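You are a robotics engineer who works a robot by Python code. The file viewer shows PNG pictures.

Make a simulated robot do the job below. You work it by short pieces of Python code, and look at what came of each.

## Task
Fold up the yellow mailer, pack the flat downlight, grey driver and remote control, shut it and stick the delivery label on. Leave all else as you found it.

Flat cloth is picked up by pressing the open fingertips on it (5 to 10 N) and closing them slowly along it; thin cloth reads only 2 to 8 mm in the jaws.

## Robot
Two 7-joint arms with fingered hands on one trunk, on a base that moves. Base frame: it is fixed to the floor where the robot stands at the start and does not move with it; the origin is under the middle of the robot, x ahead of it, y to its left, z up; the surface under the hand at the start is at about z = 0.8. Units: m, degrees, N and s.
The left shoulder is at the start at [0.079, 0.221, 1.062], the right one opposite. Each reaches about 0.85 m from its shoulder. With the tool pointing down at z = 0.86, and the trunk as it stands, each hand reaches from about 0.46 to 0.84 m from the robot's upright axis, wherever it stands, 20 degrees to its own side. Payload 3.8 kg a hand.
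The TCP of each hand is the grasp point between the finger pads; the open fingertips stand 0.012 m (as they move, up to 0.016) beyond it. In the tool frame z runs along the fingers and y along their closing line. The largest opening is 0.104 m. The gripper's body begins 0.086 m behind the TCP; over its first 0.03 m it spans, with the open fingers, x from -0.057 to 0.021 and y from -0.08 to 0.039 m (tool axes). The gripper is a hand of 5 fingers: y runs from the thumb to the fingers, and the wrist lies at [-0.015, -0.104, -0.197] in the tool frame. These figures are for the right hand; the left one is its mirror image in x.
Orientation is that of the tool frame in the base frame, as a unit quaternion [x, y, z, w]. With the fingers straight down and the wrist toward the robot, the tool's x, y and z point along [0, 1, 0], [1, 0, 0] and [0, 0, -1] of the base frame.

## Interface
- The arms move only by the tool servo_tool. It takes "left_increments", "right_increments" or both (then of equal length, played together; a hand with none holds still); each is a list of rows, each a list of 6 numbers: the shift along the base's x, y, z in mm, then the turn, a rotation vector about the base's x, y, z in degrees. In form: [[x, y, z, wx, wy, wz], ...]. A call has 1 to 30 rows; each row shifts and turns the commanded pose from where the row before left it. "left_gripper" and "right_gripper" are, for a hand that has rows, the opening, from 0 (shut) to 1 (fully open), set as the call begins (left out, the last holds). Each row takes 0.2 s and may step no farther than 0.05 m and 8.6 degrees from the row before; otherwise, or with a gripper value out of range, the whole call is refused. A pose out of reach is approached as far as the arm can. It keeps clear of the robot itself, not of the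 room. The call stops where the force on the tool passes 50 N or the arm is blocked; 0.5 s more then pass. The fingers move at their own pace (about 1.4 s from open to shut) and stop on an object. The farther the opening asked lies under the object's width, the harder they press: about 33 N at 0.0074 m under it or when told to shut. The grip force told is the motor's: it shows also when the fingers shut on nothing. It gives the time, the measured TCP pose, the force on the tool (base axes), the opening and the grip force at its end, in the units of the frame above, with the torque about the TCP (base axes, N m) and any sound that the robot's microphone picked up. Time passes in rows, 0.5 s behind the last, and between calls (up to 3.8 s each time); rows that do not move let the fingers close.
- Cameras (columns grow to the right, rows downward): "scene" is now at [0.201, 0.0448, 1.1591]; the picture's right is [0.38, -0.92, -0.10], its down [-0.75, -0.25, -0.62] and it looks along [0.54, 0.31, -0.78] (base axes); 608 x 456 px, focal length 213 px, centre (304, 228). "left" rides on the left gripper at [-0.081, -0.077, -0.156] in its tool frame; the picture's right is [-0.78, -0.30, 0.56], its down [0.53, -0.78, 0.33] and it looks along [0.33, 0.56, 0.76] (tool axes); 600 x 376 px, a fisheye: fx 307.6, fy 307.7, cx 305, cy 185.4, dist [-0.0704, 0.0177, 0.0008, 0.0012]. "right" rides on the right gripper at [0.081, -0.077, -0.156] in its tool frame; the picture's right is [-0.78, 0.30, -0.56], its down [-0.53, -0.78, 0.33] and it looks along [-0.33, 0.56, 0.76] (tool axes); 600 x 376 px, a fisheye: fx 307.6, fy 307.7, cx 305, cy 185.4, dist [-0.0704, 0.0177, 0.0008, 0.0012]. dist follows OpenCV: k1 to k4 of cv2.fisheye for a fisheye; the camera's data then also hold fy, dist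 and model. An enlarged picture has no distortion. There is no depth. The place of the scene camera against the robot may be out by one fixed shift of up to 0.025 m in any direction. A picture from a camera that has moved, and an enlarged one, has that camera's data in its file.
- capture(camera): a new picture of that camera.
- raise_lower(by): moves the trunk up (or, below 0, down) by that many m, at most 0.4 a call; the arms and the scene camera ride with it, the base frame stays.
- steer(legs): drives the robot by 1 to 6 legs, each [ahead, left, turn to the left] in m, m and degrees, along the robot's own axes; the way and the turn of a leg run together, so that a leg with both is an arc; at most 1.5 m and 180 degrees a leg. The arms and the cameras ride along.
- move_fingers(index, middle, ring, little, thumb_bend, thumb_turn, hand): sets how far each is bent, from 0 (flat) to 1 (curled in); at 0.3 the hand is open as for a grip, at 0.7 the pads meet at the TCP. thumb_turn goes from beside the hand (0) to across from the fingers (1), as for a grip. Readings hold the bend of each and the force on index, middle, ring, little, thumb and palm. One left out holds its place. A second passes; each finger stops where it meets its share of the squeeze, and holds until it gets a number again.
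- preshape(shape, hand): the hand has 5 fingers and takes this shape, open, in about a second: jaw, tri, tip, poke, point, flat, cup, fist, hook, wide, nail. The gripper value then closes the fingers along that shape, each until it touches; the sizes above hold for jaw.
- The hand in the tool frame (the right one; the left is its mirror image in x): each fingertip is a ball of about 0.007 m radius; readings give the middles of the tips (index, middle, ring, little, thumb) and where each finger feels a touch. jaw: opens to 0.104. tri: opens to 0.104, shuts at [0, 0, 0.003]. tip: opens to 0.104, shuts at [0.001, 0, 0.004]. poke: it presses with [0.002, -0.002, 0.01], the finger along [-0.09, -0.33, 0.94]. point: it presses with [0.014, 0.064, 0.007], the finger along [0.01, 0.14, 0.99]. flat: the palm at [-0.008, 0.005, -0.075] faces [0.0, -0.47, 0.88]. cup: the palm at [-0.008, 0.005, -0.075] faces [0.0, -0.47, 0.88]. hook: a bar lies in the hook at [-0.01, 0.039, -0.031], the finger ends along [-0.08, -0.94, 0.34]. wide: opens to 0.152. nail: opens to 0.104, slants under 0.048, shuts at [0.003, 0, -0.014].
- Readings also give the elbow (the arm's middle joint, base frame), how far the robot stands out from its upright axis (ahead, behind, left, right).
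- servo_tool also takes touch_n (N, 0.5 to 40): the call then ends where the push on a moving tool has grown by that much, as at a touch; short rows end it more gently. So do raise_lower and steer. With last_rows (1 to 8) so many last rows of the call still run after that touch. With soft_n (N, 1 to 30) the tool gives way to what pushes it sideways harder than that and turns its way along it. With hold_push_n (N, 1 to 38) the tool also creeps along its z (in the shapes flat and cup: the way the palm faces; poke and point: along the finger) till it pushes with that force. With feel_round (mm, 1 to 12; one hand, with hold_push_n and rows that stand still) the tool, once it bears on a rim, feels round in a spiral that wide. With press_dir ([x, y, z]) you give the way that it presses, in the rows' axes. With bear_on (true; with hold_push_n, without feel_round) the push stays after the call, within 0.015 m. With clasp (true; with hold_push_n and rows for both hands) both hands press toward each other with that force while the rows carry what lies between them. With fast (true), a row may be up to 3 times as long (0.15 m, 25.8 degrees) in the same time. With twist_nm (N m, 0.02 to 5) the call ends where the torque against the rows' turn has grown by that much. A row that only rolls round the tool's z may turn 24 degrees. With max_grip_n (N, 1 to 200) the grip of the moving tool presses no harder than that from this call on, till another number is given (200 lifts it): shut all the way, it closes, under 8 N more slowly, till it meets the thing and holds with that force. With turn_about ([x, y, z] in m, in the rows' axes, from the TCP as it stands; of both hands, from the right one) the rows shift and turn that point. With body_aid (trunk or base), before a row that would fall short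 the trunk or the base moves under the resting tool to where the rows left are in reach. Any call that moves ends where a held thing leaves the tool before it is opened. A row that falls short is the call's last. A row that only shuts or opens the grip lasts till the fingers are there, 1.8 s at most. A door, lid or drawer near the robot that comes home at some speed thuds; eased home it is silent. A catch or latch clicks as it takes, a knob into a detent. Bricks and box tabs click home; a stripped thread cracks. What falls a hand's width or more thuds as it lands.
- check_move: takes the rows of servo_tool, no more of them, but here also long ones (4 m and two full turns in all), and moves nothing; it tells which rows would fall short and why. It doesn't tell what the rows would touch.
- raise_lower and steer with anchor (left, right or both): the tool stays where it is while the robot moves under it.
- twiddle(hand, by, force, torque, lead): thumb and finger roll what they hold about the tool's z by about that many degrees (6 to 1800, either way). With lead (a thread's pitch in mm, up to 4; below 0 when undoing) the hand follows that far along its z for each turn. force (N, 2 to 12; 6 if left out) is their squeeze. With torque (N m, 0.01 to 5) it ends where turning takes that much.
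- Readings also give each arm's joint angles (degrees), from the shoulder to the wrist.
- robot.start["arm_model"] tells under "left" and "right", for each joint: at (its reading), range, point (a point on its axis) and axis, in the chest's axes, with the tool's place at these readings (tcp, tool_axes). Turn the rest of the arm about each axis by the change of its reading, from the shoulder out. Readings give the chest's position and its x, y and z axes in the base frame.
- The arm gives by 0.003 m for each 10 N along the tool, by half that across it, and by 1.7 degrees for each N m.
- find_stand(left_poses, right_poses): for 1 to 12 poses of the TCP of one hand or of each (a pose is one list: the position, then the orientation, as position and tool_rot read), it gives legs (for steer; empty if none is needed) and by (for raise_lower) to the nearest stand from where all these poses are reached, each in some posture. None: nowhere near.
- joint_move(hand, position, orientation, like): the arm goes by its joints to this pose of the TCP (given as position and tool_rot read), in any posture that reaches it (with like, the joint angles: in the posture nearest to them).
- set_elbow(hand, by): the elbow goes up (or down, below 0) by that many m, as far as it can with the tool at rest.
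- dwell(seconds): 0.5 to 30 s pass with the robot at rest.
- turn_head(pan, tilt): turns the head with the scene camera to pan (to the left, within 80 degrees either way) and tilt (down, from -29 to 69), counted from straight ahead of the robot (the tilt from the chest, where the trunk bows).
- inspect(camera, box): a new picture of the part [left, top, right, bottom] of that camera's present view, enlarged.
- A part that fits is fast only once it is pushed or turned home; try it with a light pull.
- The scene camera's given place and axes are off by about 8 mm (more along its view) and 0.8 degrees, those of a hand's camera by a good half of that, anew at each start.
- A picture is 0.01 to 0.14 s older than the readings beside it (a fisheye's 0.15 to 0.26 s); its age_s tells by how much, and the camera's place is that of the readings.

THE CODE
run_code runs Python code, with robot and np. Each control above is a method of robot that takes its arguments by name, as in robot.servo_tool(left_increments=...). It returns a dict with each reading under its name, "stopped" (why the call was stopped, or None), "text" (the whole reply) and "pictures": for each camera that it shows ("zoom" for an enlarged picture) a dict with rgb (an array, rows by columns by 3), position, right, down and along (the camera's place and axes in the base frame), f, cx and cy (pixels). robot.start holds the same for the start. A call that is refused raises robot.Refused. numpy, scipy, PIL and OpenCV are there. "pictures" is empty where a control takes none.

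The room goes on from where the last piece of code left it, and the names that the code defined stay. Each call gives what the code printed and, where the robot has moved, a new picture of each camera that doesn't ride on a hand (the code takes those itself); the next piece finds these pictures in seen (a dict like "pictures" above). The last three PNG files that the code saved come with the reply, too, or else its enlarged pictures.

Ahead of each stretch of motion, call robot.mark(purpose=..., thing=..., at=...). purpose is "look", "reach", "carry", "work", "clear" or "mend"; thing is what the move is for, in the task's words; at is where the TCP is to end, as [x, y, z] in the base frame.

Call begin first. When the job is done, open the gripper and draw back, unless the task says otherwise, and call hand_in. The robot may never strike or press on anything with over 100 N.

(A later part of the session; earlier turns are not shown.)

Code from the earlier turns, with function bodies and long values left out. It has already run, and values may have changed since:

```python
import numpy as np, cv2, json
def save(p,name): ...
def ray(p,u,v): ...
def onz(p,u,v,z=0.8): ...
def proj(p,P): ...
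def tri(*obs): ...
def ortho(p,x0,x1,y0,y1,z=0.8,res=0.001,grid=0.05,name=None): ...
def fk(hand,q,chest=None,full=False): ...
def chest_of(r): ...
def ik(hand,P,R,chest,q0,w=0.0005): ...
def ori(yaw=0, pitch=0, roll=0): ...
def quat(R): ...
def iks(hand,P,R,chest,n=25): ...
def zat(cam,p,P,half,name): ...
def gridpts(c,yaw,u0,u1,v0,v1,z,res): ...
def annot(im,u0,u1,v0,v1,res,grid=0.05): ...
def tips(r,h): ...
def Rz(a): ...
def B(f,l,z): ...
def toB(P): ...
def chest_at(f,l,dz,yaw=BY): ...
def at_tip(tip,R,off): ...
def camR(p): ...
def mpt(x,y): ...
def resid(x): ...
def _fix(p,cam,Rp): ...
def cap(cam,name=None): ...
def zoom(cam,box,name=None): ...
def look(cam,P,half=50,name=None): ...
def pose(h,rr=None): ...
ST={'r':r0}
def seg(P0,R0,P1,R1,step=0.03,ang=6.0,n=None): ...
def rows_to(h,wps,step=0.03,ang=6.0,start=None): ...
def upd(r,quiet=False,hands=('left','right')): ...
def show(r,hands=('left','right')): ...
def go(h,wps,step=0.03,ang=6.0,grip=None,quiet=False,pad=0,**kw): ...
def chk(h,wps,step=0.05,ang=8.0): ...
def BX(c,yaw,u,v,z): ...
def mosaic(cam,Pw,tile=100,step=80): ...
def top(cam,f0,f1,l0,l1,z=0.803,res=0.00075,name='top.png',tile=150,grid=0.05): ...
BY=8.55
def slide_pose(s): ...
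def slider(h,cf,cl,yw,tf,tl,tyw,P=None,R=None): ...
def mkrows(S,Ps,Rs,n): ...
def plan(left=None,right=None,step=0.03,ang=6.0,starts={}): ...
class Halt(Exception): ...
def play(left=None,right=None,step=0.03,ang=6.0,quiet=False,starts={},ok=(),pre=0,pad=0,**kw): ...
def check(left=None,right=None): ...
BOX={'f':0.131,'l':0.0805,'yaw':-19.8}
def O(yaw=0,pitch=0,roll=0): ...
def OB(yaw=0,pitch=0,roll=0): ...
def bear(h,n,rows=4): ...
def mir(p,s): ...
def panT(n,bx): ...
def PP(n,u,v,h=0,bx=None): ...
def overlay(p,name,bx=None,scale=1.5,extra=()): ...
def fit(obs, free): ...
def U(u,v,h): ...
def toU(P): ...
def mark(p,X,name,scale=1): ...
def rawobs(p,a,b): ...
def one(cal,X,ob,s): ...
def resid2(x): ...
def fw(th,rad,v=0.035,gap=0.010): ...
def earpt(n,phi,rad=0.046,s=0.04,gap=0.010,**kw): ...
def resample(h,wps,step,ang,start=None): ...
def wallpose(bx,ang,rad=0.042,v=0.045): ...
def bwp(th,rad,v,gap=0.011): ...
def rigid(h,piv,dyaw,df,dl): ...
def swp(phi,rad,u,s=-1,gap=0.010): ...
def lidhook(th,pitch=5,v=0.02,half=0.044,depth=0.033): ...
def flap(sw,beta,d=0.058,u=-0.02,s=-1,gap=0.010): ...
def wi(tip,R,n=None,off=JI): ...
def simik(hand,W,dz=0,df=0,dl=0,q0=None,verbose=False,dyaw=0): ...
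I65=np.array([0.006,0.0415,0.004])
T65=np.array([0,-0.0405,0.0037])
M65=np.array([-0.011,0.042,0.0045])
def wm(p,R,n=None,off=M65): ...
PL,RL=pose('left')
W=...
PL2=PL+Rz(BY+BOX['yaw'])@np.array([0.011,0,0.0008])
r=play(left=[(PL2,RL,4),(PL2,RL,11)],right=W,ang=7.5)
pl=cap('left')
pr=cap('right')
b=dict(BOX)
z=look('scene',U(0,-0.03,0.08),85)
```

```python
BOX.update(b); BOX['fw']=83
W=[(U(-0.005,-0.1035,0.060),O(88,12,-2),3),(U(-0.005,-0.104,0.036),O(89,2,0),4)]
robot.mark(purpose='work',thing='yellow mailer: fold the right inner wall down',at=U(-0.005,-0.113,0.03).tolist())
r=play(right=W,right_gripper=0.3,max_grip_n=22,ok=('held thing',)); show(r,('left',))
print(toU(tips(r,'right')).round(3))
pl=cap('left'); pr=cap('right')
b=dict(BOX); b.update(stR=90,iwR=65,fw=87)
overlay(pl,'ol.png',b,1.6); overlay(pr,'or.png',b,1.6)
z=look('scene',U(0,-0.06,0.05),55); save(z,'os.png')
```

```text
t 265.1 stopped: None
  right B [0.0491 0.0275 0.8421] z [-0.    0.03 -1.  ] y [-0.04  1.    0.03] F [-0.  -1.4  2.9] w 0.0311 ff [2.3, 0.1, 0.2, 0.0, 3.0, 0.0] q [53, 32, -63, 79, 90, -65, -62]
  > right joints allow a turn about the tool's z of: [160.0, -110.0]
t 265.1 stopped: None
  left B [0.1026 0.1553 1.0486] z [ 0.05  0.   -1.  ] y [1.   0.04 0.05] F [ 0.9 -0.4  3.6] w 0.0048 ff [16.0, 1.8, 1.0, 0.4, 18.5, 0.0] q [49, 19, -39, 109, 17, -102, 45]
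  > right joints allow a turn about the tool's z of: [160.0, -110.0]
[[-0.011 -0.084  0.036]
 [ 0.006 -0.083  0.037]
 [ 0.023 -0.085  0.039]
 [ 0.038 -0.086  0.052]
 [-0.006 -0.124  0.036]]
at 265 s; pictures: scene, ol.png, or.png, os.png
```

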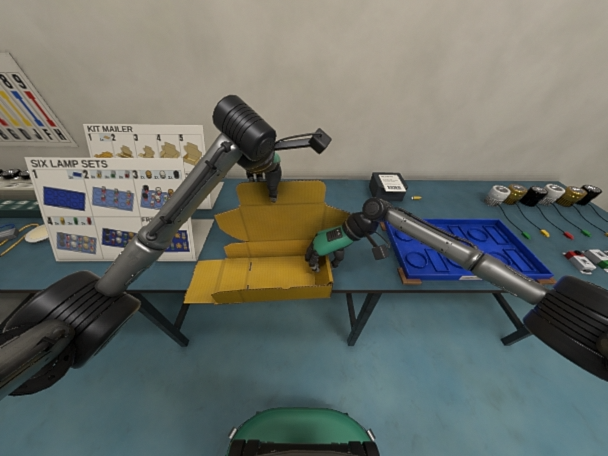

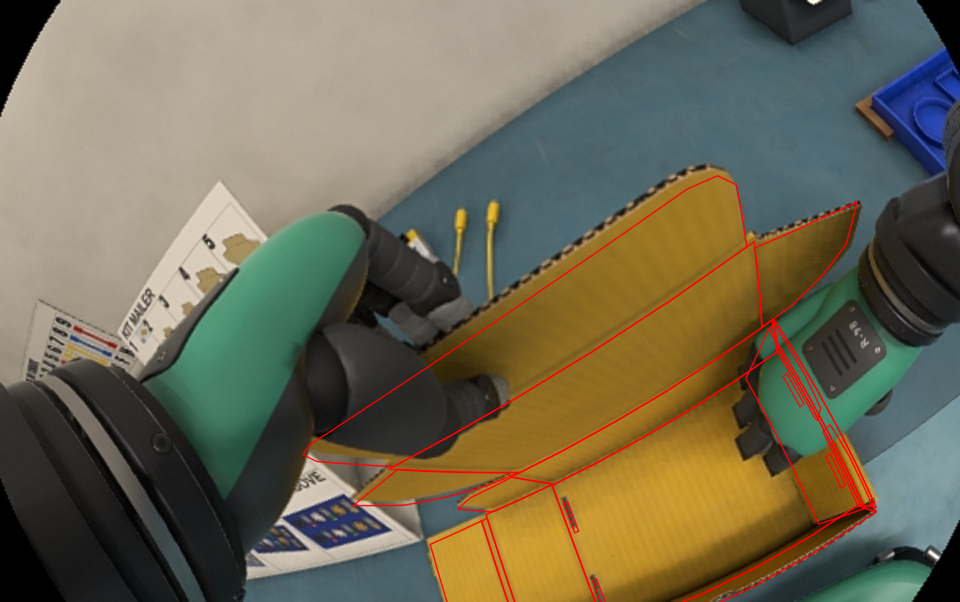

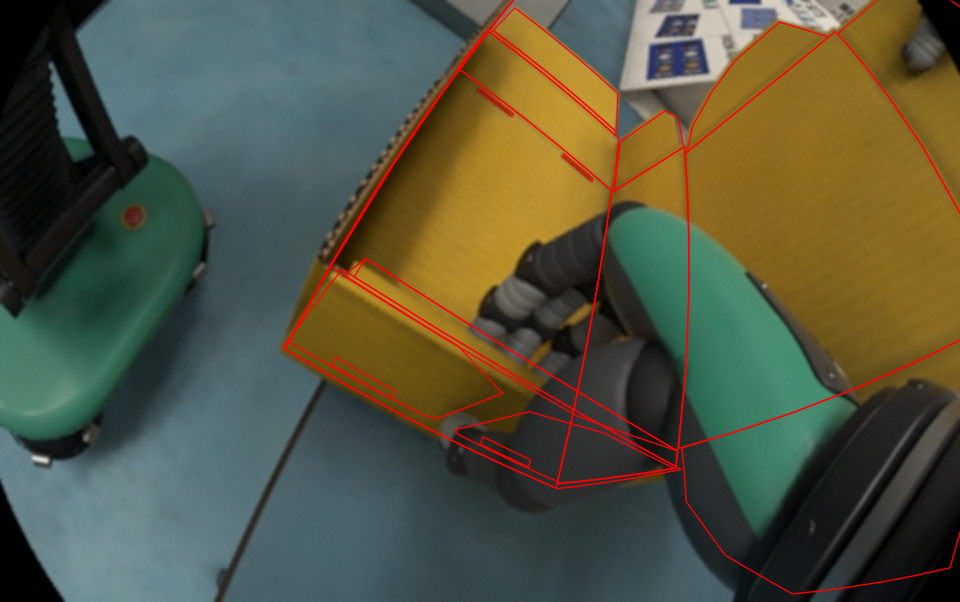

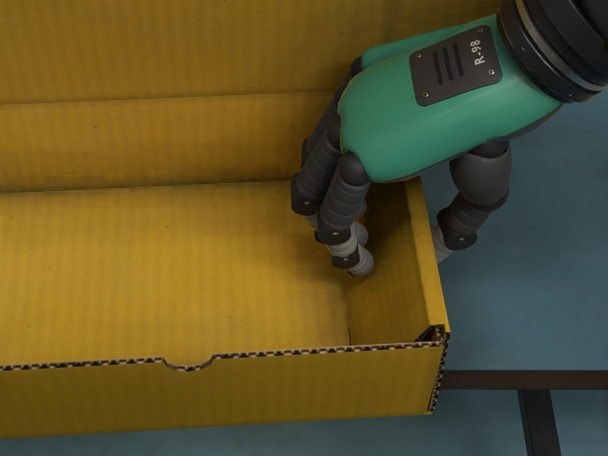

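```python
robot.mark(purpose='work',thing='yellow mailer: press the right inner wall out until its tabs click',at=U(-0.005,-0.112,0.028).tolist())
r=play(right=[(U(-0.005,-0.1115,0.029),O(90,0,0),2)],right_gripper=0.0,pad=3,ok=('held thing',)); show(r,('left',))
print(toU(tips(r,'right')).round(3))
pl=cap('left'); pr=cap('right')
b=dict(BOX); b.update(stR=90,iwR=90,fw=88,swR=90)
overlay(pr,'or.png',b,1.6)
z=look('scene',U(0,-0.09,0.04),35); save(z,'os.png')
zl=look('left',U(0,-0.10,0.03),60,'zl.png')
```

```text
t 267.0 stopped: None
  right B [0.0515 0.0241 0.8378] z [ 0.    0.01 -1.  ] y [-0.07  1.    0.01] F [-2.1 -0.1 14.7] w 0.0223 ff [12.6, 4.3, 2.0, 0.0, 17.3, 0.0] q [53, 31, -64, 77, 90, -66, -64]
  > right joints allow a turn about the tool's z of: [180.0, -110.0]
t 267.0 stopped: None
  left B [0.1005 0.156  1.0467] z [ 0.05  0.   -1.  ] y [1.   0.04 0.05] F [ 0.2 -0.7  2. ] w 0.0048 ff [15.7, 1.8, 0.9, 0.5, 18.5, 0.0] q [49, 19, -39, 109, 17, -102, 45]
  > right joints allow a turn about the tool's z of: [180.0, -110.0]
[[-0.01  -0.091  0.031]
 [ 0.007 -0.091  0.032]
 [ 0.025 -0.091  0.035]
 [ 0.041 -0.091  0.046]
 [-0.004 -0.121  0.033]]
at 267 s; pictures: scene, or.png, os.png, zl.png
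```

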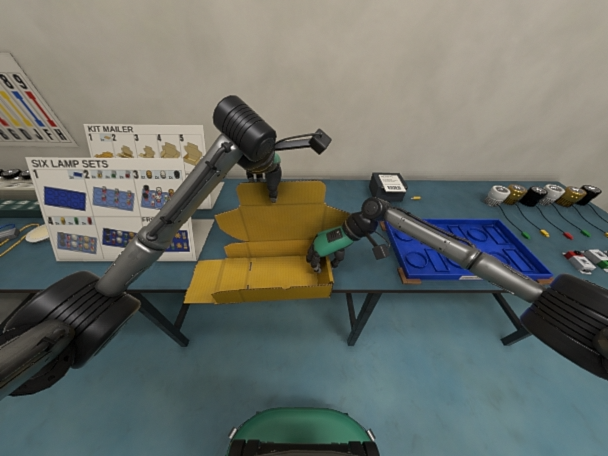

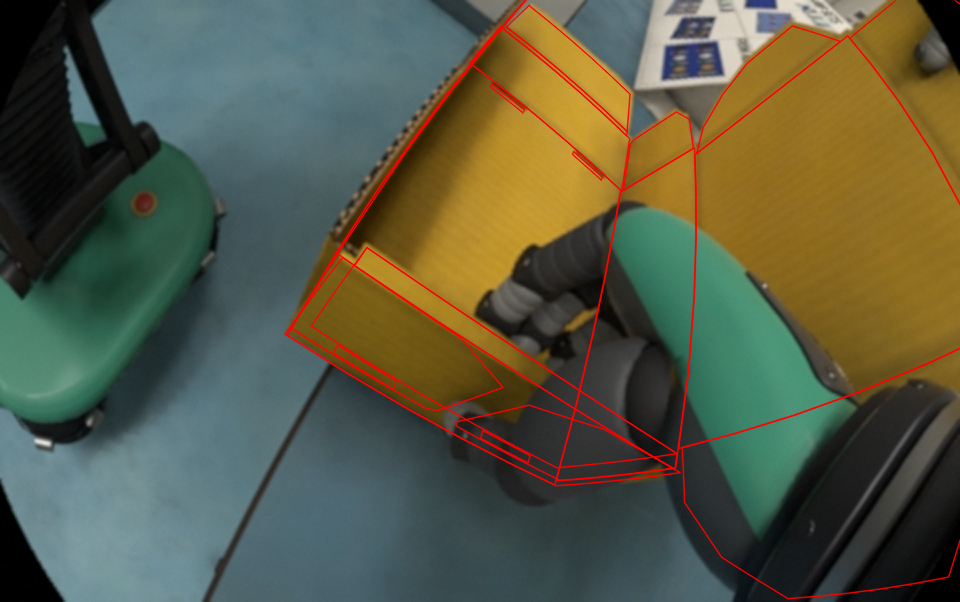

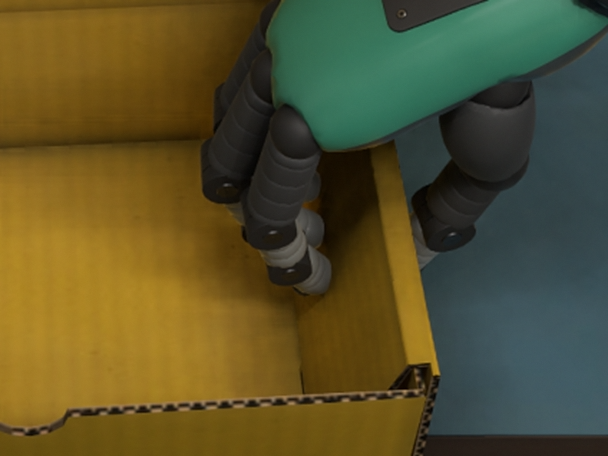

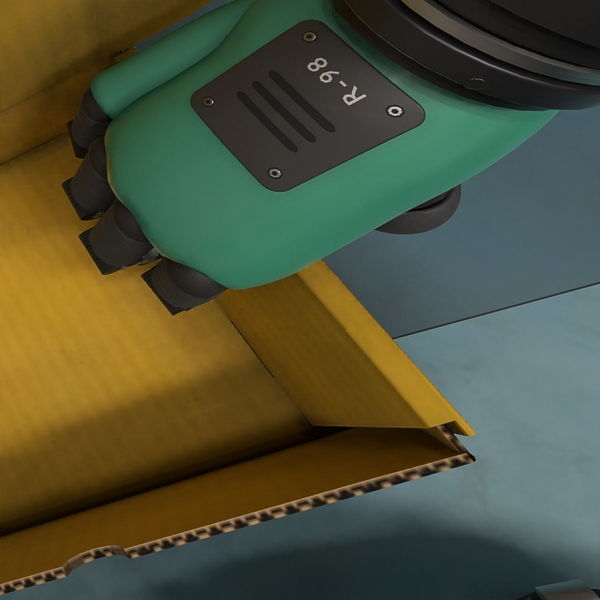

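```python
d=Rz(BY+BOX['yaw'])@np.array([0,-1.0,2.2])
r=upd(robot.servo_tool(right_increments=[list(d)+[0,0,0]]*2+[[0.]*6]*3,right_gripper=0.0,max_grip_n=35))
print(toU(tips(r,'right')).round(3))
z=look('scene',U(0,-0.09,0.04),35); save(z,'os.png')
zl=look('left',U(-0.03,-0.10,0.03),50,'zl.png')
```

```text
t 268.5 stopped: None
  left B [0.1015 0.1559 1.0463] z [ 0.05  0.   -1.  ] y [1.   0.04 0.05] F [0.5 1.8 1.9] w 0.0047 ff [15.1, 1.2, 1.3, 1.5, 18.6, 0.0] q [49, 19, -39, 109, 17, -102, 45]
  right B [0.0492 0.02   0.8368] z [-0.  0. -1.] y [-0.07  1.    0.  ] F [-2.1 -2.8  5.5] w 0.0126 ff [16.6, 7.0, 1.3, 0.4, 26.4, 0.0] q [54, 32, -65, 77, 91, -66, -64]
  > right joints allow a turn about the tool's z of: [180.0, -110.0]
[[-0.008 -0.102  0.032]
 [ 0.006 -0.101  0.031]
 [ 0.021 -0.1    0.035]
 [ 0.036 -0.1    0.046]
 [-0.005 -0.12   0.034]]
at 268 s; pictures: scene, os.png, zl.png
```

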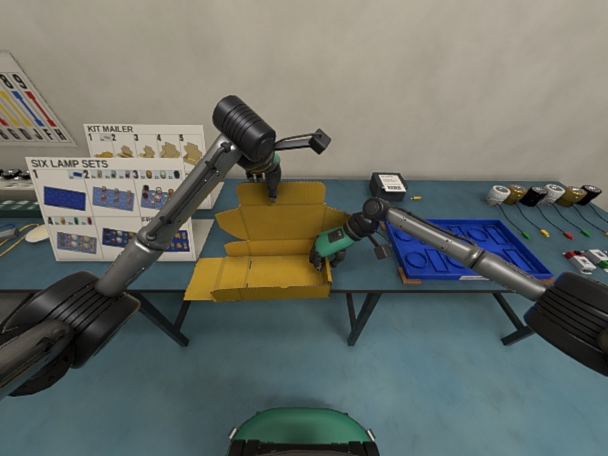

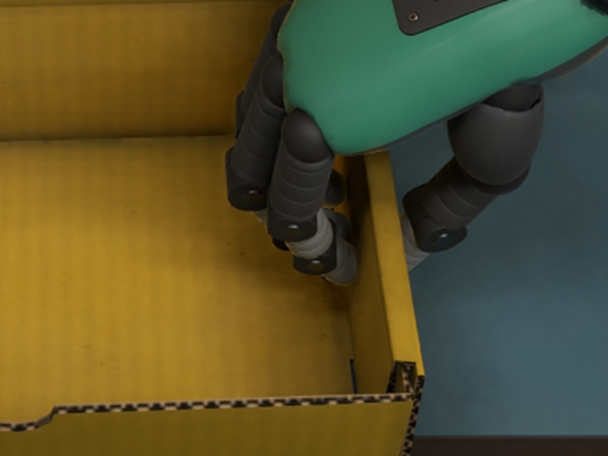

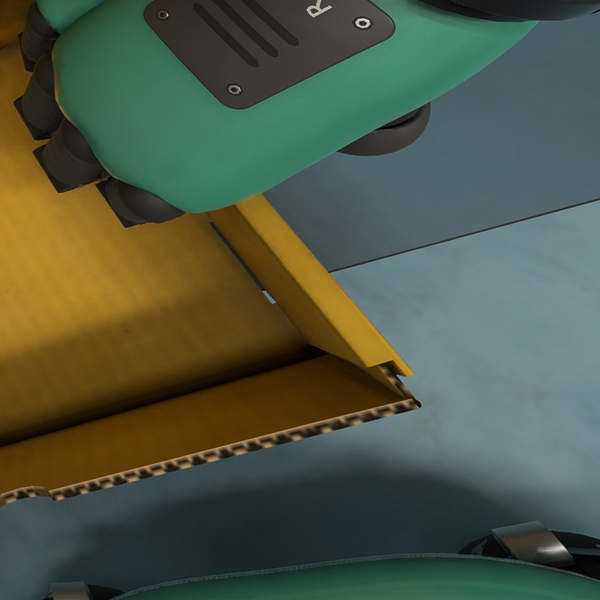

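```python
robot.mark(purpose='work',thing='yellow mailer: press the right wall down so its tabs click',at=U(-0.005,-0.111,0.028).tolist())
r=upd(robot.servo_tool(right_increments=[[0.]*6]*7,hold_push_n=20))
print(r['text'][-400:])
print(toU(tips(r,'right')).round(3))
z=look('scene',U(0,-0.09,0.04),35); save(z,'os.png')
zl=look('left',U(-0.03,-0.10,0.03),50,'zl.png')
```

```text
t 270.1 stopped: None
  left B [0.1015 0.156  1.0465] z [ 0.05  0.   -1.  ] y [1.   0.04 0.05] F [1.1 1.5 1.4] w 0.0046 ff [15.1, 1.1, 1.3, 1.6, 18.7, 0.1] q [49, 19, -38, 109, 17, -102, 45]
  right B [0.0549 0.0198 0.8357] z [ 0.01  0.01 -1.  ] y [-0.07  1.    0.01] F [ 2.6 -3.5 19.7] w 0.0112 ff [20.1, 6.9, 3.0, 1.8, 34.9, 0.0] q [54, 31, -65, 76, 91, -65, -65]
  > right joints allow a turn about the tool's z of: [180.0, -90.0]
65.1]
right_elbow: [0.1118, -0.2944, 1.0763]
right joints allow a turn about the tool's z of: [180.0, -90.0]
trunk travel left (down, up): [-0.309, 0.147]
robot x, y, heading: [-0.172, 0.0248, 7.6]
stands out: [0.577, 0.332, 0.37, 0.427]
chest position: [-0.1833, 0.0231, 1.2384]
chest axes: [[0.9903, 0.1261, -0.0576], [-0.1264, 0.992, -0.0003], [0.0571, 0.0075, 0.9983]]
head pan, tilt: [0.0, 42.0]
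[[-0.009 -0.102  0.03 ]
 [ 0.01  -0.102  0.031]
 [ 0.027 -0.102  0.033]
 [ 0.041 -0.102  0.045]
 [-0.004 -0.121  0.033]]
at 270 s; pictures: scene, os.png, zl.png
```

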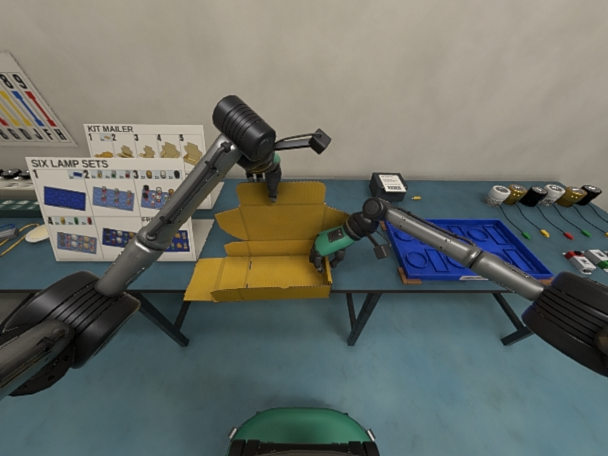

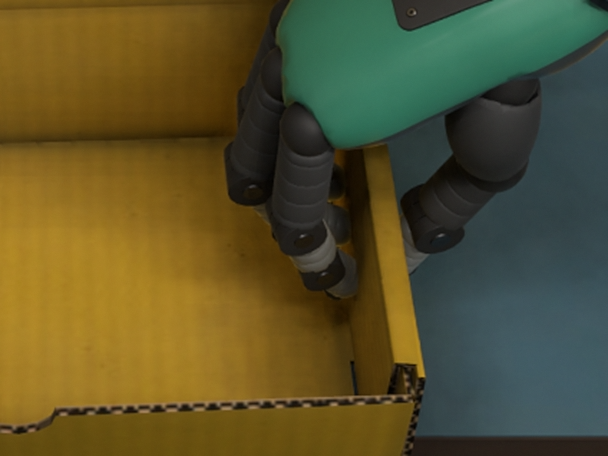

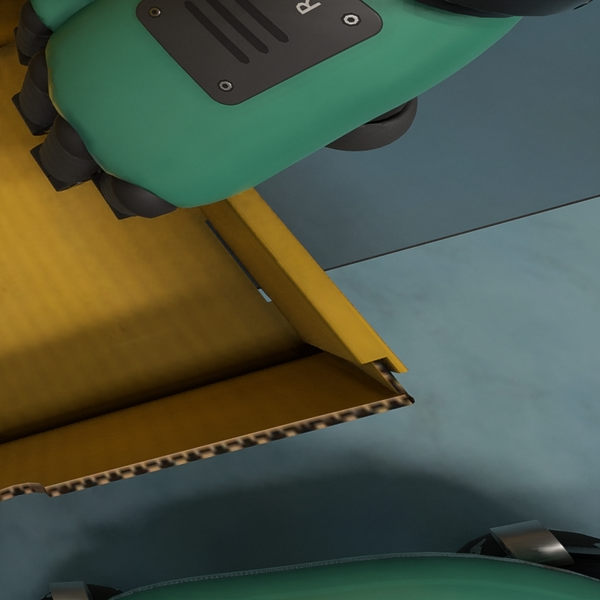

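```python
zl=look('left',U(-0.04,-0.107,0.0),14,'zl.png')
z=look('scene',U(-0.04,-0.107,0.03),14); save(z,'os.png')
zr=look('right',U(-0.06,-0.113,0.07),45,'zr.png')
print(toU(zl['position']).round(3))
```

```text
[-0.033 -0.061  0.4  ]
at 270 s; pictures: zl.png, os.png, zr.png
```

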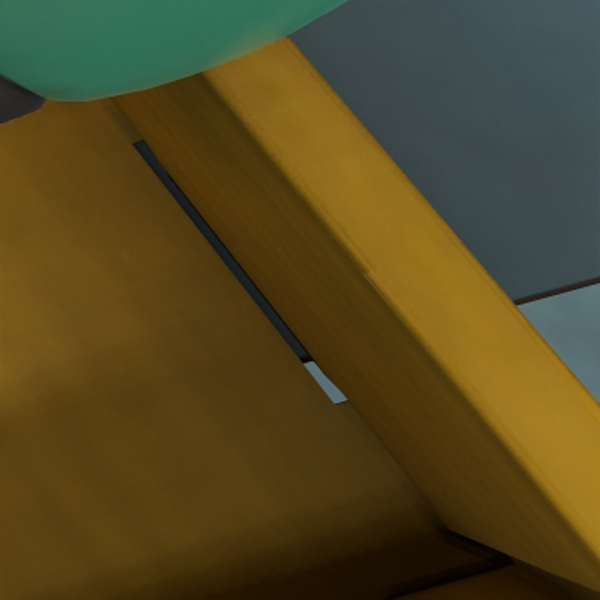

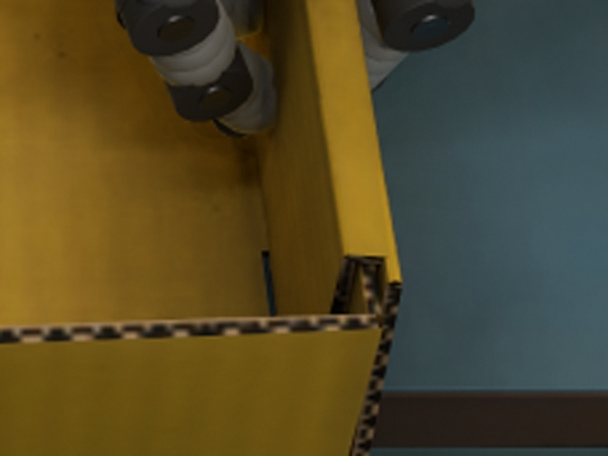

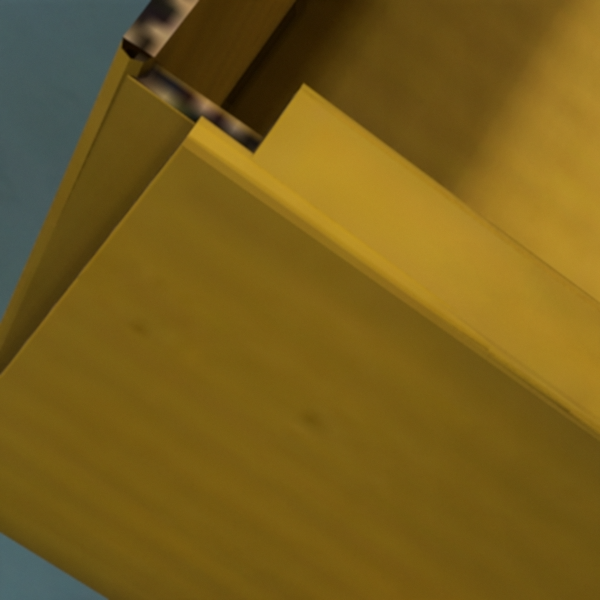

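```python
print(ST['r']['text']); print(ST['r'].keys())
X,e=tri((zr,304,85),(z,347,257)); print('strip inner front corner',toU(X).round(4),e)
X,e=tri((zr,188,135),(z,400,283)); print('side wall outer front corner',toU(X).round(4),e)
X,e=tri((zr,123,42),(z,382,326)); print('front wall top corner',toU(X).round(4),e)
```

```text
t: 270.1
left_position: [0.3437, 0.1688, 1.0465]
left_tool_rot: [0.636, 0.771, 0.021, 0.017]
left_force: [0.9, 1.7, 1.4]
left_mean force: [-0.01, 1.61, 1.75]
left_ft_torque: [-0.02, -0.01, -0.06]
left_width: 0.0046
left_finger_force: 25.2
left_shape: jaw
left_bend: [0.7, 0.7, 0.69, 0.71, 0.7, 1.0]
left_finger forces: [15.1, 1.1, 1.3, 1.6, 18.7, 0.1]
left_fingertips: [[-0.0058, 0.0083, 0.0034], [0.011, 0.0101, 0.0009], [0.0279, 0.0097, -0.0009], [0.043, 0.0077, -0.0122], [0.001, -0.0044, 0.0015]]
left_touch: [[-0.0059, 0.004, 0.002], [0.0101, 0.0038, 0.0011], [0.0275, 0.0036, -0.0004], [0.0427, 0.0028, -0.0122], [0.0001, 0.0012, 0.0019]]
left_joint angles: [48.6, 19.3, -38.5, 109.3, 16.9, -102.2, 44.9]
left_elbow: [0.0352, 0.3556, 1.0532]
right_position: [0.3179, 0.0272, 0.8357]
right_tool_rot: [-0.108, 0.994, 0.004, 0.004]
right_force: [3.1, -3.1, 19.7]
right_mean force: [0.84, -3.0, 17.19]
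right_ft_torque: [0.02, -0.02, 0.11]
right_width: 0.0112
right_finger_force: 33.7
right_shape: jaw
right_bend: [0.68, 0.68, 0.68, 0.69, 0.67, 1.0]
right_finger forces: [20.1, 6.9, 3.0, 1.8, 34.9, 0.0]
right_fingertips: [[0.0091, 0.0109, 0.0028], [-0.0101, 0.0112, 0.0013], [-0.0274, 0.011, 0.0001], [-0.0415, 0.0112, -0.0119], [0.0041, -0.0075, -0.0005]]
right_touch: [[0.0089, 0.0068, 0.0035], [-0.01, 0.0072, 0.002], [-0.0271, 0.0052, 0.0003], [-0.0421, 0.0058, -0.0117], [0.0035, -0.0014, 0.0005]]
right_joint angles: [54.1, 31.1, -64.8, 76.3, 91.0, -65.2, -65.1]
right_elbow: [0.1118, -0.2944, 1.0763]
right joints allow a turn about the tool's z of: [180.0, -90.0]
trunk travel left (down, up): [-0.309, 0.147]
robot x, y, heading: [-0.172, 0.0248, 7.6]
stands out: [0.577, 0.332, 0.37, 0.427]
chest position: [-0.1833, 0.0231, 1.2384]
chest axes: [[0.9903, 0.1261, -0.0576], [-0.1264, 0.992, -0.0003], [0.0571, 0.0075, 0.9983]]
head pan, tilt: [0.0, 42.0]
dict_keys(['stopped', 'text', 't', 'left_position', 'left_tool_rot', 'left_force', 'left_mean force', 'left_ft_torque', 'left_width', 'left_finger_force', 'left_shape', 'left_bend', 'left_finger forces', 'left_fingertips', 'left_touch', 'left_joint angles', 'left_elbow', 'right_position', 'right_tool_rot', 'right_force', 'right_mean force', 'right_ft_torque', 'right_width', 'right_finger_force', 'right_shape', 'right_bend', 'right_finger forces', 'right_fingertips', 'right_touch', 'right_joint angles', 'right_elbow', "right joints allow a turn about the tool's z of", 'trunk travel left (down, up)', 'robot x, y, heading', 'stands out', 'chest position', 'chest axes', 'head pan, tilt', 'pictures'])
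strip inner front corner [-0.0716 -0.1039  0.0772] [0.0017, 0.0017]
side wall outer front corner [-0.076  -0.1117  0.0755] [0.0015, 0.0015]
front wall top corner [-0.0827 -0.1079  0.0746] [0.0015, 0.0015]
at 270 s; pictures: none, as the robot has not moved
```

```python
r=upd(robot.servo_tool(right_increments=[[0.]*6]*8,hold_push_n=8,max_grip_n=8,right_gripper=0.0))
print(r['right_touch'],r['right_finger_force']); print(toU(tips(r,'right')).round(3))
zl=look('left',U(-0.04,-0.107,0.0),14,'zl.png')
z=look('scene',U(-0.04,-0.107,0.03),14); save(z,'os.png')
zr=look('right',U(-0.06,-0.113,0.07),45,'zr.png')
```

```text
t 271.9 stopped: None
  left B [0.1019 0.1561 1.0466] z [ 0.05  0.   -1.  ] y [1.   0.04 0.05] F [-0.4  1.1  1.2] w 0.0046 ff [15.2, 1.4, 1.1, 1.7, 18.7, 0.1] q [49, 19, -38, 109, 17, -102, 45]
  right B [0.0534 0.0222 0.8345] z [ 0.  0. -1.] y [-0.07  1.    0.  ] F [1.3 0.2 6.6] w 0.0125 ff [3.7, 1.0, 0.6, 0.5, 6.0, 0.0] q [54, 31, -65, 77, 91, -65, -64]
  > right joints allow a turn about the tool's z of: [180.0, -110.0]
[[0.0056, 0.0065, 0.0031], [-0.0112, 0.0054, 0.0026], [-0.0282, 0.0066, -0.0003], [-0.0428, 0.0044, -0.012], [0.0008, -0.0028, 0.0008]] 8.0
[[-0.008 -0.098  0.028]
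 [ 0.01  -0.098  0.029]
 [ 0.026 -0.098  0.032]
 [ 0.043 -0.099  0.044]
 [-0.004 -0.118  0.03 ]]
at 272 s; pictures: scene, zl.png, os.png, zr.png
```

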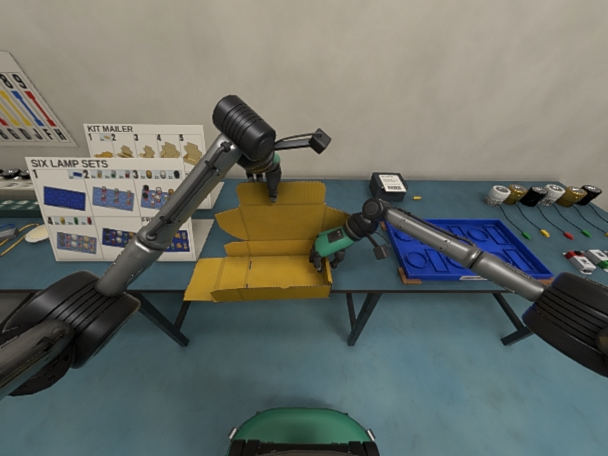

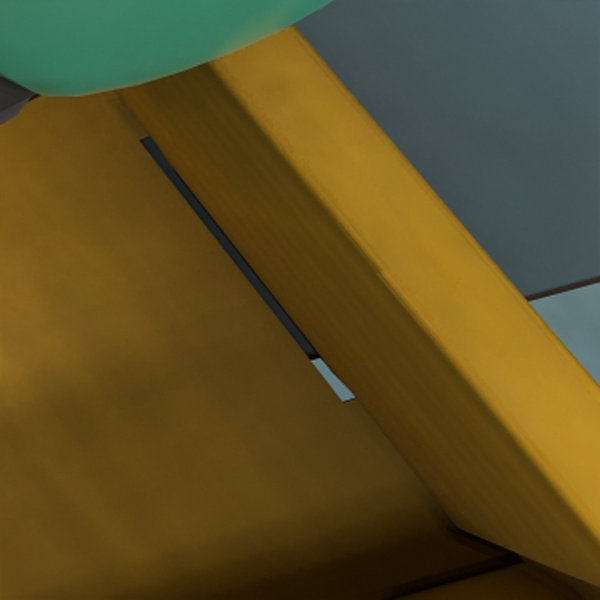

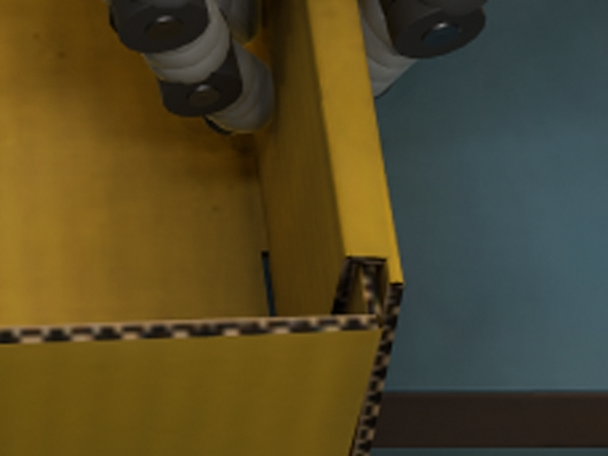

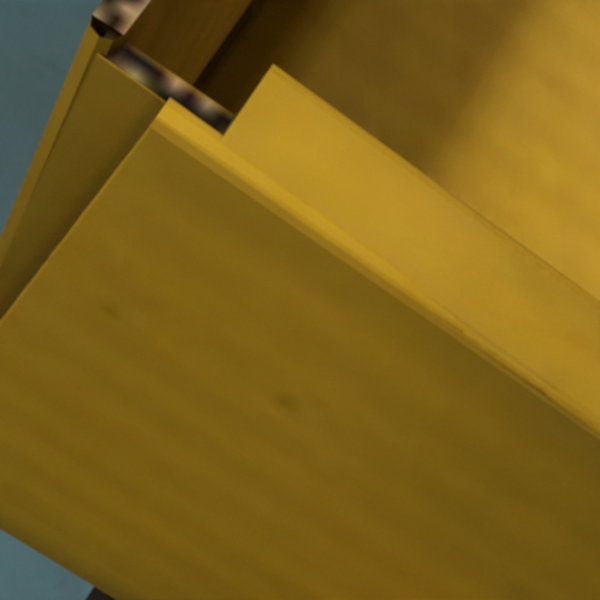

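```python
BOX.update(stR=90,iwR=90,swR=90,feR=90,beR=90,fw=83,bw=89)
za=look('scene',U(0,0.0,0.05),75); overlay(za,'os.png',BOX,1.6)
pl=cap('left'); overlay(pl,'ol.png',BOX,1.6)
```

```text
at 272 s; pictures: os.png, ol.png
```

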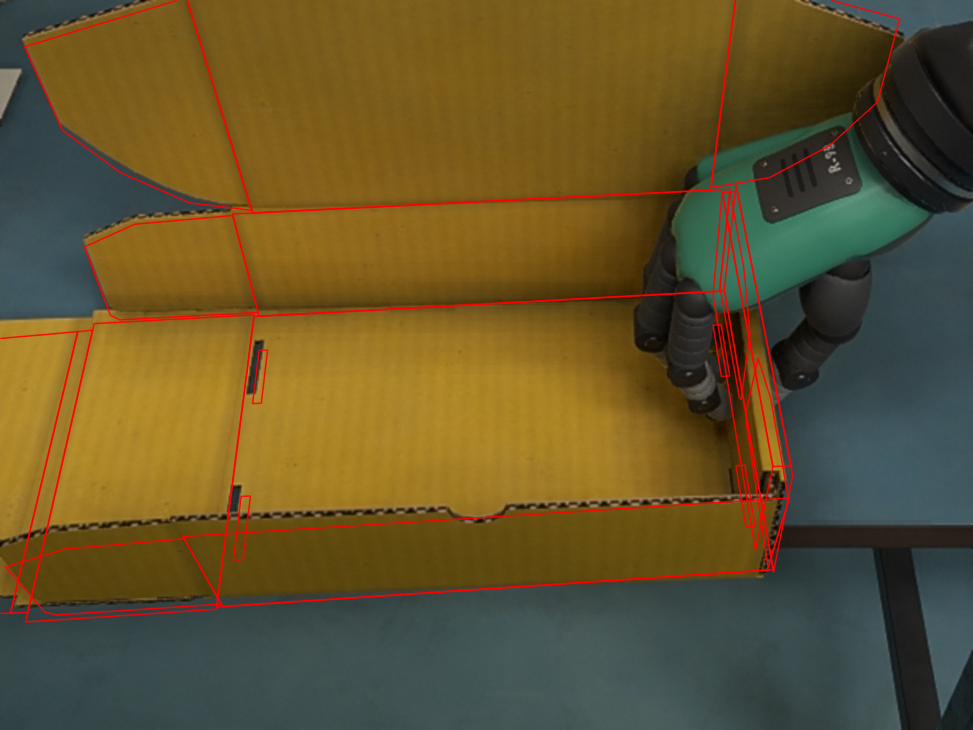

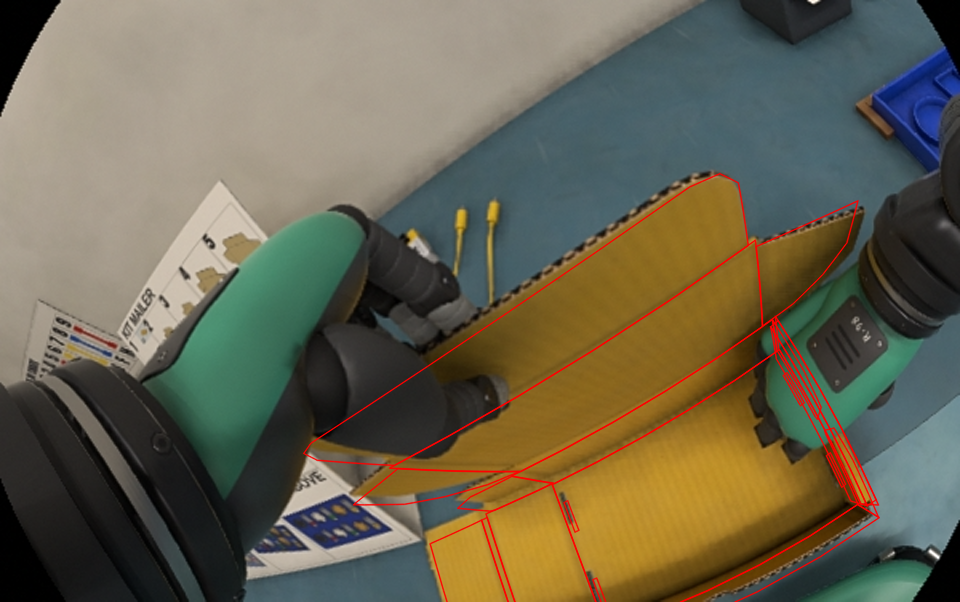

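```python
s=1.6
obs=[(za,'base',0.039,0.109,255/s,367/s),(za,'base',-0.024,0.109,237/s,486/s),(za,'swL',0.0755,0.192,94/s,311/s),(za,'fw',-0.149,0.011,446/s,508/s),(za,'fw',-0.149,-0.011,509/s,506/s),(za,'fw',-0.149,-0.113,780/s,496/s),(za,'beL',0.131,0.1825,84/s,240/s),(za,'dfL',0.263,0.17,23/s,39/s),
(zl,'base',-0.024,-0.107,141,138),(zl,'base',-0.054,-0.107,344,402),(pl,'base',0.039,0.109,567/s,507/s),(pl,'dfR',0.263,-0.17,864/s,208/s)]
fit(obs,['f','l','yaw','fw','bw','lid','dfR'])
print('R tcp',toU(pose('right')[0]).round(4)); 
def jawtips(hand,g):
    y=0.0072+0.052*g; sx=1 if hand=='right' else -1
    return np.array([[0.006*sx,y,0.004],[-0.011*sx,y+0.0005,0.004],[-0.028*sx,y+0.001,0.0005],[-0.043*sx,y+0.001,-0.014],[0,-y,0.003]])
RLp=O(-15,35); g=0.31; JT=jawtips('left',g)
Pp=at_tip(U(-0.048,-0.1115,0.0825),RLp,JT[0]); print(toU(Pp+JT@RLp.T).round(4))
du=Rz(BY+BOX['yaw'])@np.array([1,0,0.]); up=np.array([0,0,1.])
WL=[(U(0.066,0.018,0.31),O(0,10)),(U(0.0,0.0,0.315),O(-5,18)),(U(-0.07,-0.07,0.19),O(-15,32)),(Pp-0.016*du+0.03*up,RLp),(Pp-0.015*du+0.007*up,RLp,2)]
check(left=WL+[(Pp,RLp)])
simik('left',[pose('left')]+WL,verbose=True);
```

```text
{'f': 0.0519, 'l': 0.1349, 'yaw': 2.4, 'fw': 82.7, 'bw': 93.1, 'lid': 2.1, 'dfR': 6.7} res mm [1.6 1.9 0.7 1.4 0.3 1.  0.3 0.2 1.2 0.2 2.4 1.2]
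R tcp [-0.0032 -0.1127  0.0313]
[[-0.048  -0.1115  0.0825]
 [-0.0432 -0.0952  0.0828]
 [-0.0403 -0.0784  0.0859]
 [-0.0445 -0.0617  0.0978]
 [-0.0839 -0.0957  0.0566]]
every row is in reach
[[  49   19  -39  109   17 -102   45    0    0]
 [  55   18  -38  110   16 -104   44    0    0]
 [  49   22  -41  127   11 -105   47    0    0]
 [  32   30  -67  133  -22  -81   63    0    0]
 [  27   27  -77  119  -39  -73   76    0    0]
 [  26   27  -78  116  -41  -71   79    0    0]]
at 272 s; pictures: scene
```

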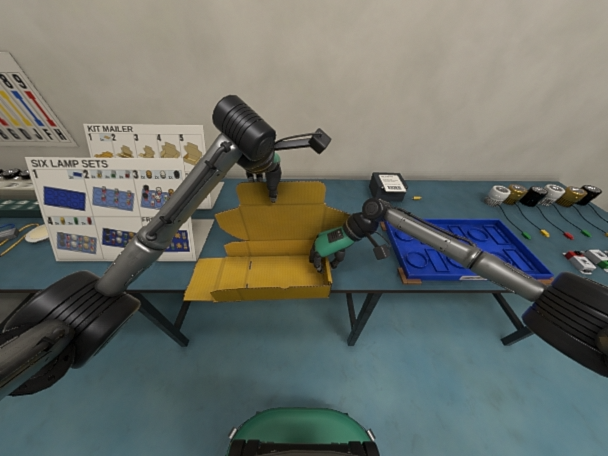

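```python
RLp=O(-5,35); g=0.22; JT=jawtips('left',g)
Pp=at_tip(U(-0.053,-0.1112,0.0825),RLp,JT[0]); print(toU(Pp+JT@RLp.T).round(4))
WL=[(U(0.066,0.018,0.31),O(0,10)),(U(0.0,0.0,0.315),O(-3,18)),(U(-0.075,-0.07,0.19),O(-5,32)),(Pp-0.016*du+0.035*up,RLp),(Pp-0.015*du+0.008*up,RLp,2)]
robot.mark(purpose='reach',thing='yellow mailer: top of the right wall and the front wall',at=WL[-1][0].tolist())
r=upd(robot.servo_tool(right_increments=[[0.]*6]*2,hold_push_n=8,bear_on=True,max_grip_n=13,right_gripper=0.0),hands=('right',))
r=play(left=WL,left_gripper=g,pre=1,step=0.04,ang=7); show(r,('right',))
print(toU(tips(r,'left')).round(4))
za=look('scene',U(0,-0.03,0.06),70); overlay(za,'os.png',BOX,1.6)
pl=cap('left','l.png'); pr=cap('right','r.png')
```

```text
[[-0.053  -0.1112  0.0825]
 [-0.0511 -0.0943  0.0828]
 [-0.0512 -0.0772  0.0859]
 [-0.0582 -0.0616  0.0978]
 [-0.0835 -0.1025  0.0619]]
t 272.8 stopped: None
  right B [0.0531 0.0221 0.8341] z [ 0.    0.01 -1.  ] y [-0.07  1.    0.01] F [2.  1.5 7.6] w 0.0122 ff [6.9, 2.1, 1.3, 0.9, 10.7, 0.1] q [54, 31, -65, 77, 91, -65, -65]
  > right joints allow a turn about the tool's z of: [180.0, -110.0]
t 277.2 stopped: None
  left B [-0.0286  0.027   0.8859] z [ 0.57 -0.03 -0.82] y [ 0.82 -0.03  0.57] F [-0.5 -0.1 -0.3] w 0.0245 ff [0.1, 0.0, 0.1, 0.0, 0.0, 0.0] q [29, 20, -82, 112, -43, -85, 83]
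  > left joints allow a turn about the tool's z of: [310.0, -70.0]
t 277.2 stopped: None
  right B [0.0535 0.0221 0.834 ] z [ 0.  0. -1.] y [-0.07  1.    0.  ] F [ 0.9 -1.   7.9] w 0.0121 ff [5.9, 2.1, 1.1, 0.7, 10.7, 0.0] q [54, 31, -65, 77, 91, -65, -65]
  > left joints allow a turn about the tool's z of: [310.0, -70.0]
[[-0.0671 -0.1124  0.0905]
 [-0.0678 -0.0952  0.0896]
 [-0.0665 -0.0774  0.0938]
 [-0.0707 -0.0632  0.1057]
 [-0.0986 -0.1034  0.0697]]
at 277 s; pictures: scene, os.png, l.png, r.png
```

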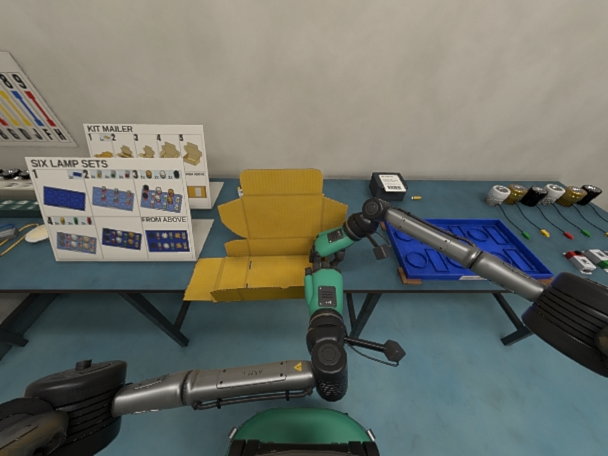

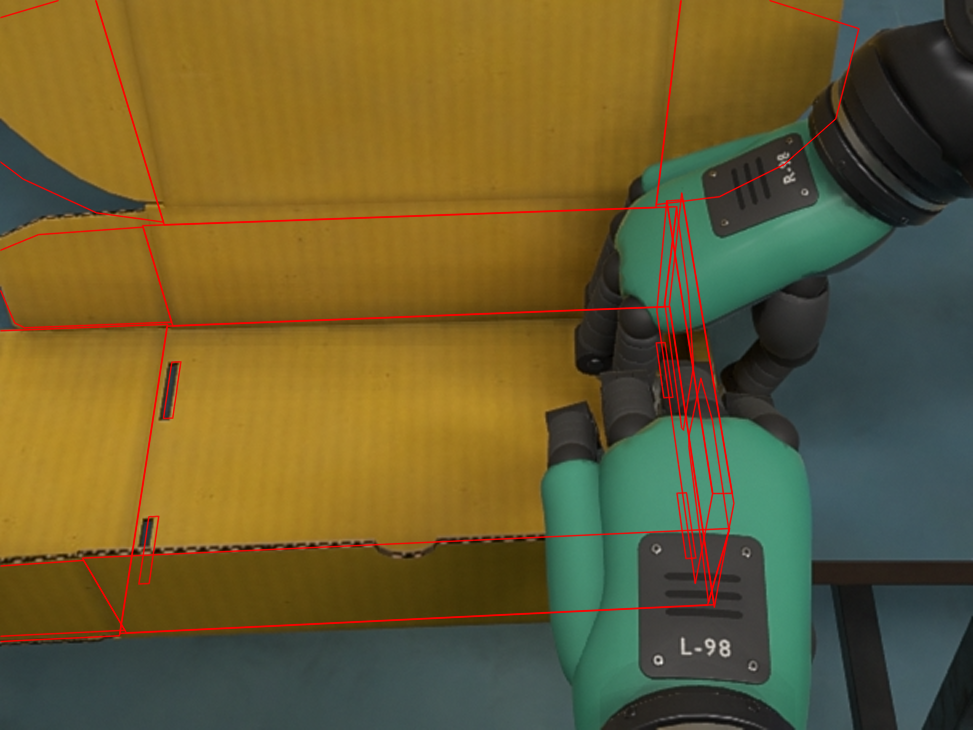

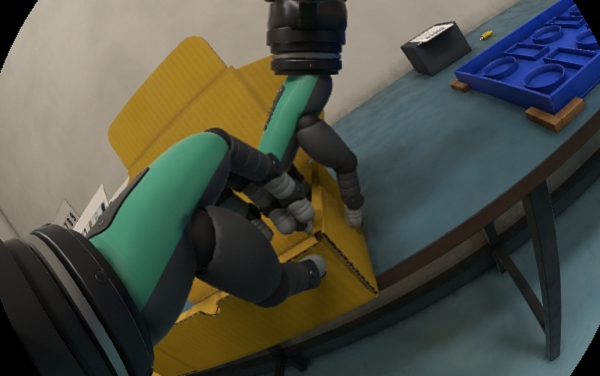

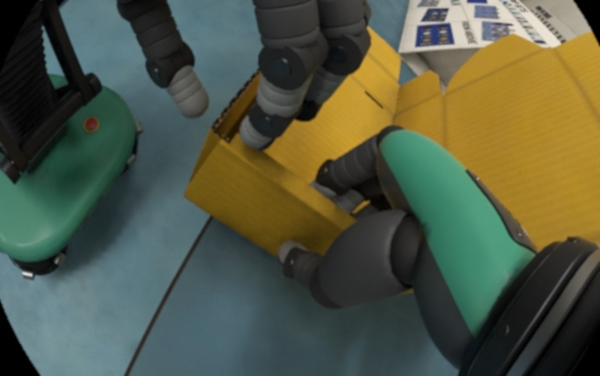

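```python
dv=Rz(BY+BOX['yaw'])@np.array([0,1,0.])
PL,RL=pose('left')
robot.mark(purpose='work',thing='yellow mailer: press the right wall top down until the tabs click',at=Pp.tolist())
r=play(left=[(PL+0.004*du+0.002*dv-0.0045*up,RL,1),(PL+0.0155*du+0.002*dv-0.0055*up,RL,3)])
print(toU(tips(r,'left')).round(4))
r=upd(robot.servo_tool(left_increments=[[0.]*6]*6,hold_push_n=14,bear_on=True,press_dir=[0,0,-1]))
print(toU(tips(r,'left')).round(4), r['left_touch'])
zr=look('right',U(-0.06,-0.113,0.06),70,'zr.png')
zl=look('left',U(-0.07,-0.113,0.05),60,'zl.png')
```

```text
t 278.5 stopped: None
  left B [-0.0144  0.0287  0.8818] z [ 0.57 -0.03 -0.82] y [ 0.82 -0.04  0.57] F [-3.2  0.3  0.8] w 0.0249 ff [0.0, 0.0, 0.0, 0.1, 3.3, 0.1] q [30, 20, -81, 110, -41, -83, 83]
  > left joints allow a turn about the tool's z of: [300.0, -70.0]
  > heard: click, click
[[-0.0528 -0.1114  0.0864]
 [-0.0535 -0.0942  0.0855]
 [-0.0522 -0.0764  0.0896]
 [-0.0564 -0.0622  0.1015]
 [-0.0862 -0.1017  0.0637]]
t 280.2 stopped: None
  left B [-0.0161  0.0291  0.8764] z [ 0.59 -0.03 -0.81] y [ 0.81 -0.04  0.59] F [-6.2  1.  13.2] w 0.0232 ff [13.5, 0.1, 0.1, 0.0, 1.1, 0.1] q [30, 20, -81, 109, -43, -82, 84]
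  right B [0.0521 0.0215 0.8331] z [ 0.01  0.   -1.  ] y [-0.07  1.    0.  ] F [ 4.8 -0.7  8.7] w 0.0115 ff [5.9, 2.5, 1.3, 0.6, 11.2, 0.0] q [54, 31, -65, 76, 91, -65, -65]
  > left joints allow a turn about the tool's z of: [120.0, -70.0]
[[-0.054  -0.1105  0.0816]
 [-0.0553 -0.0937  0.0804]
 [-0.054  -0.0759  0.0846]
 [-0.0584 -0.0617  0.0964]
 [-0.0856 -0.102   0.06  ]] [[-0.0034, 0.0213, 0.0118], None, None, None, [0.0009, -0.0128, 0.0065]]
at 280 s; pictures: scene, zr.png, zl.png
```

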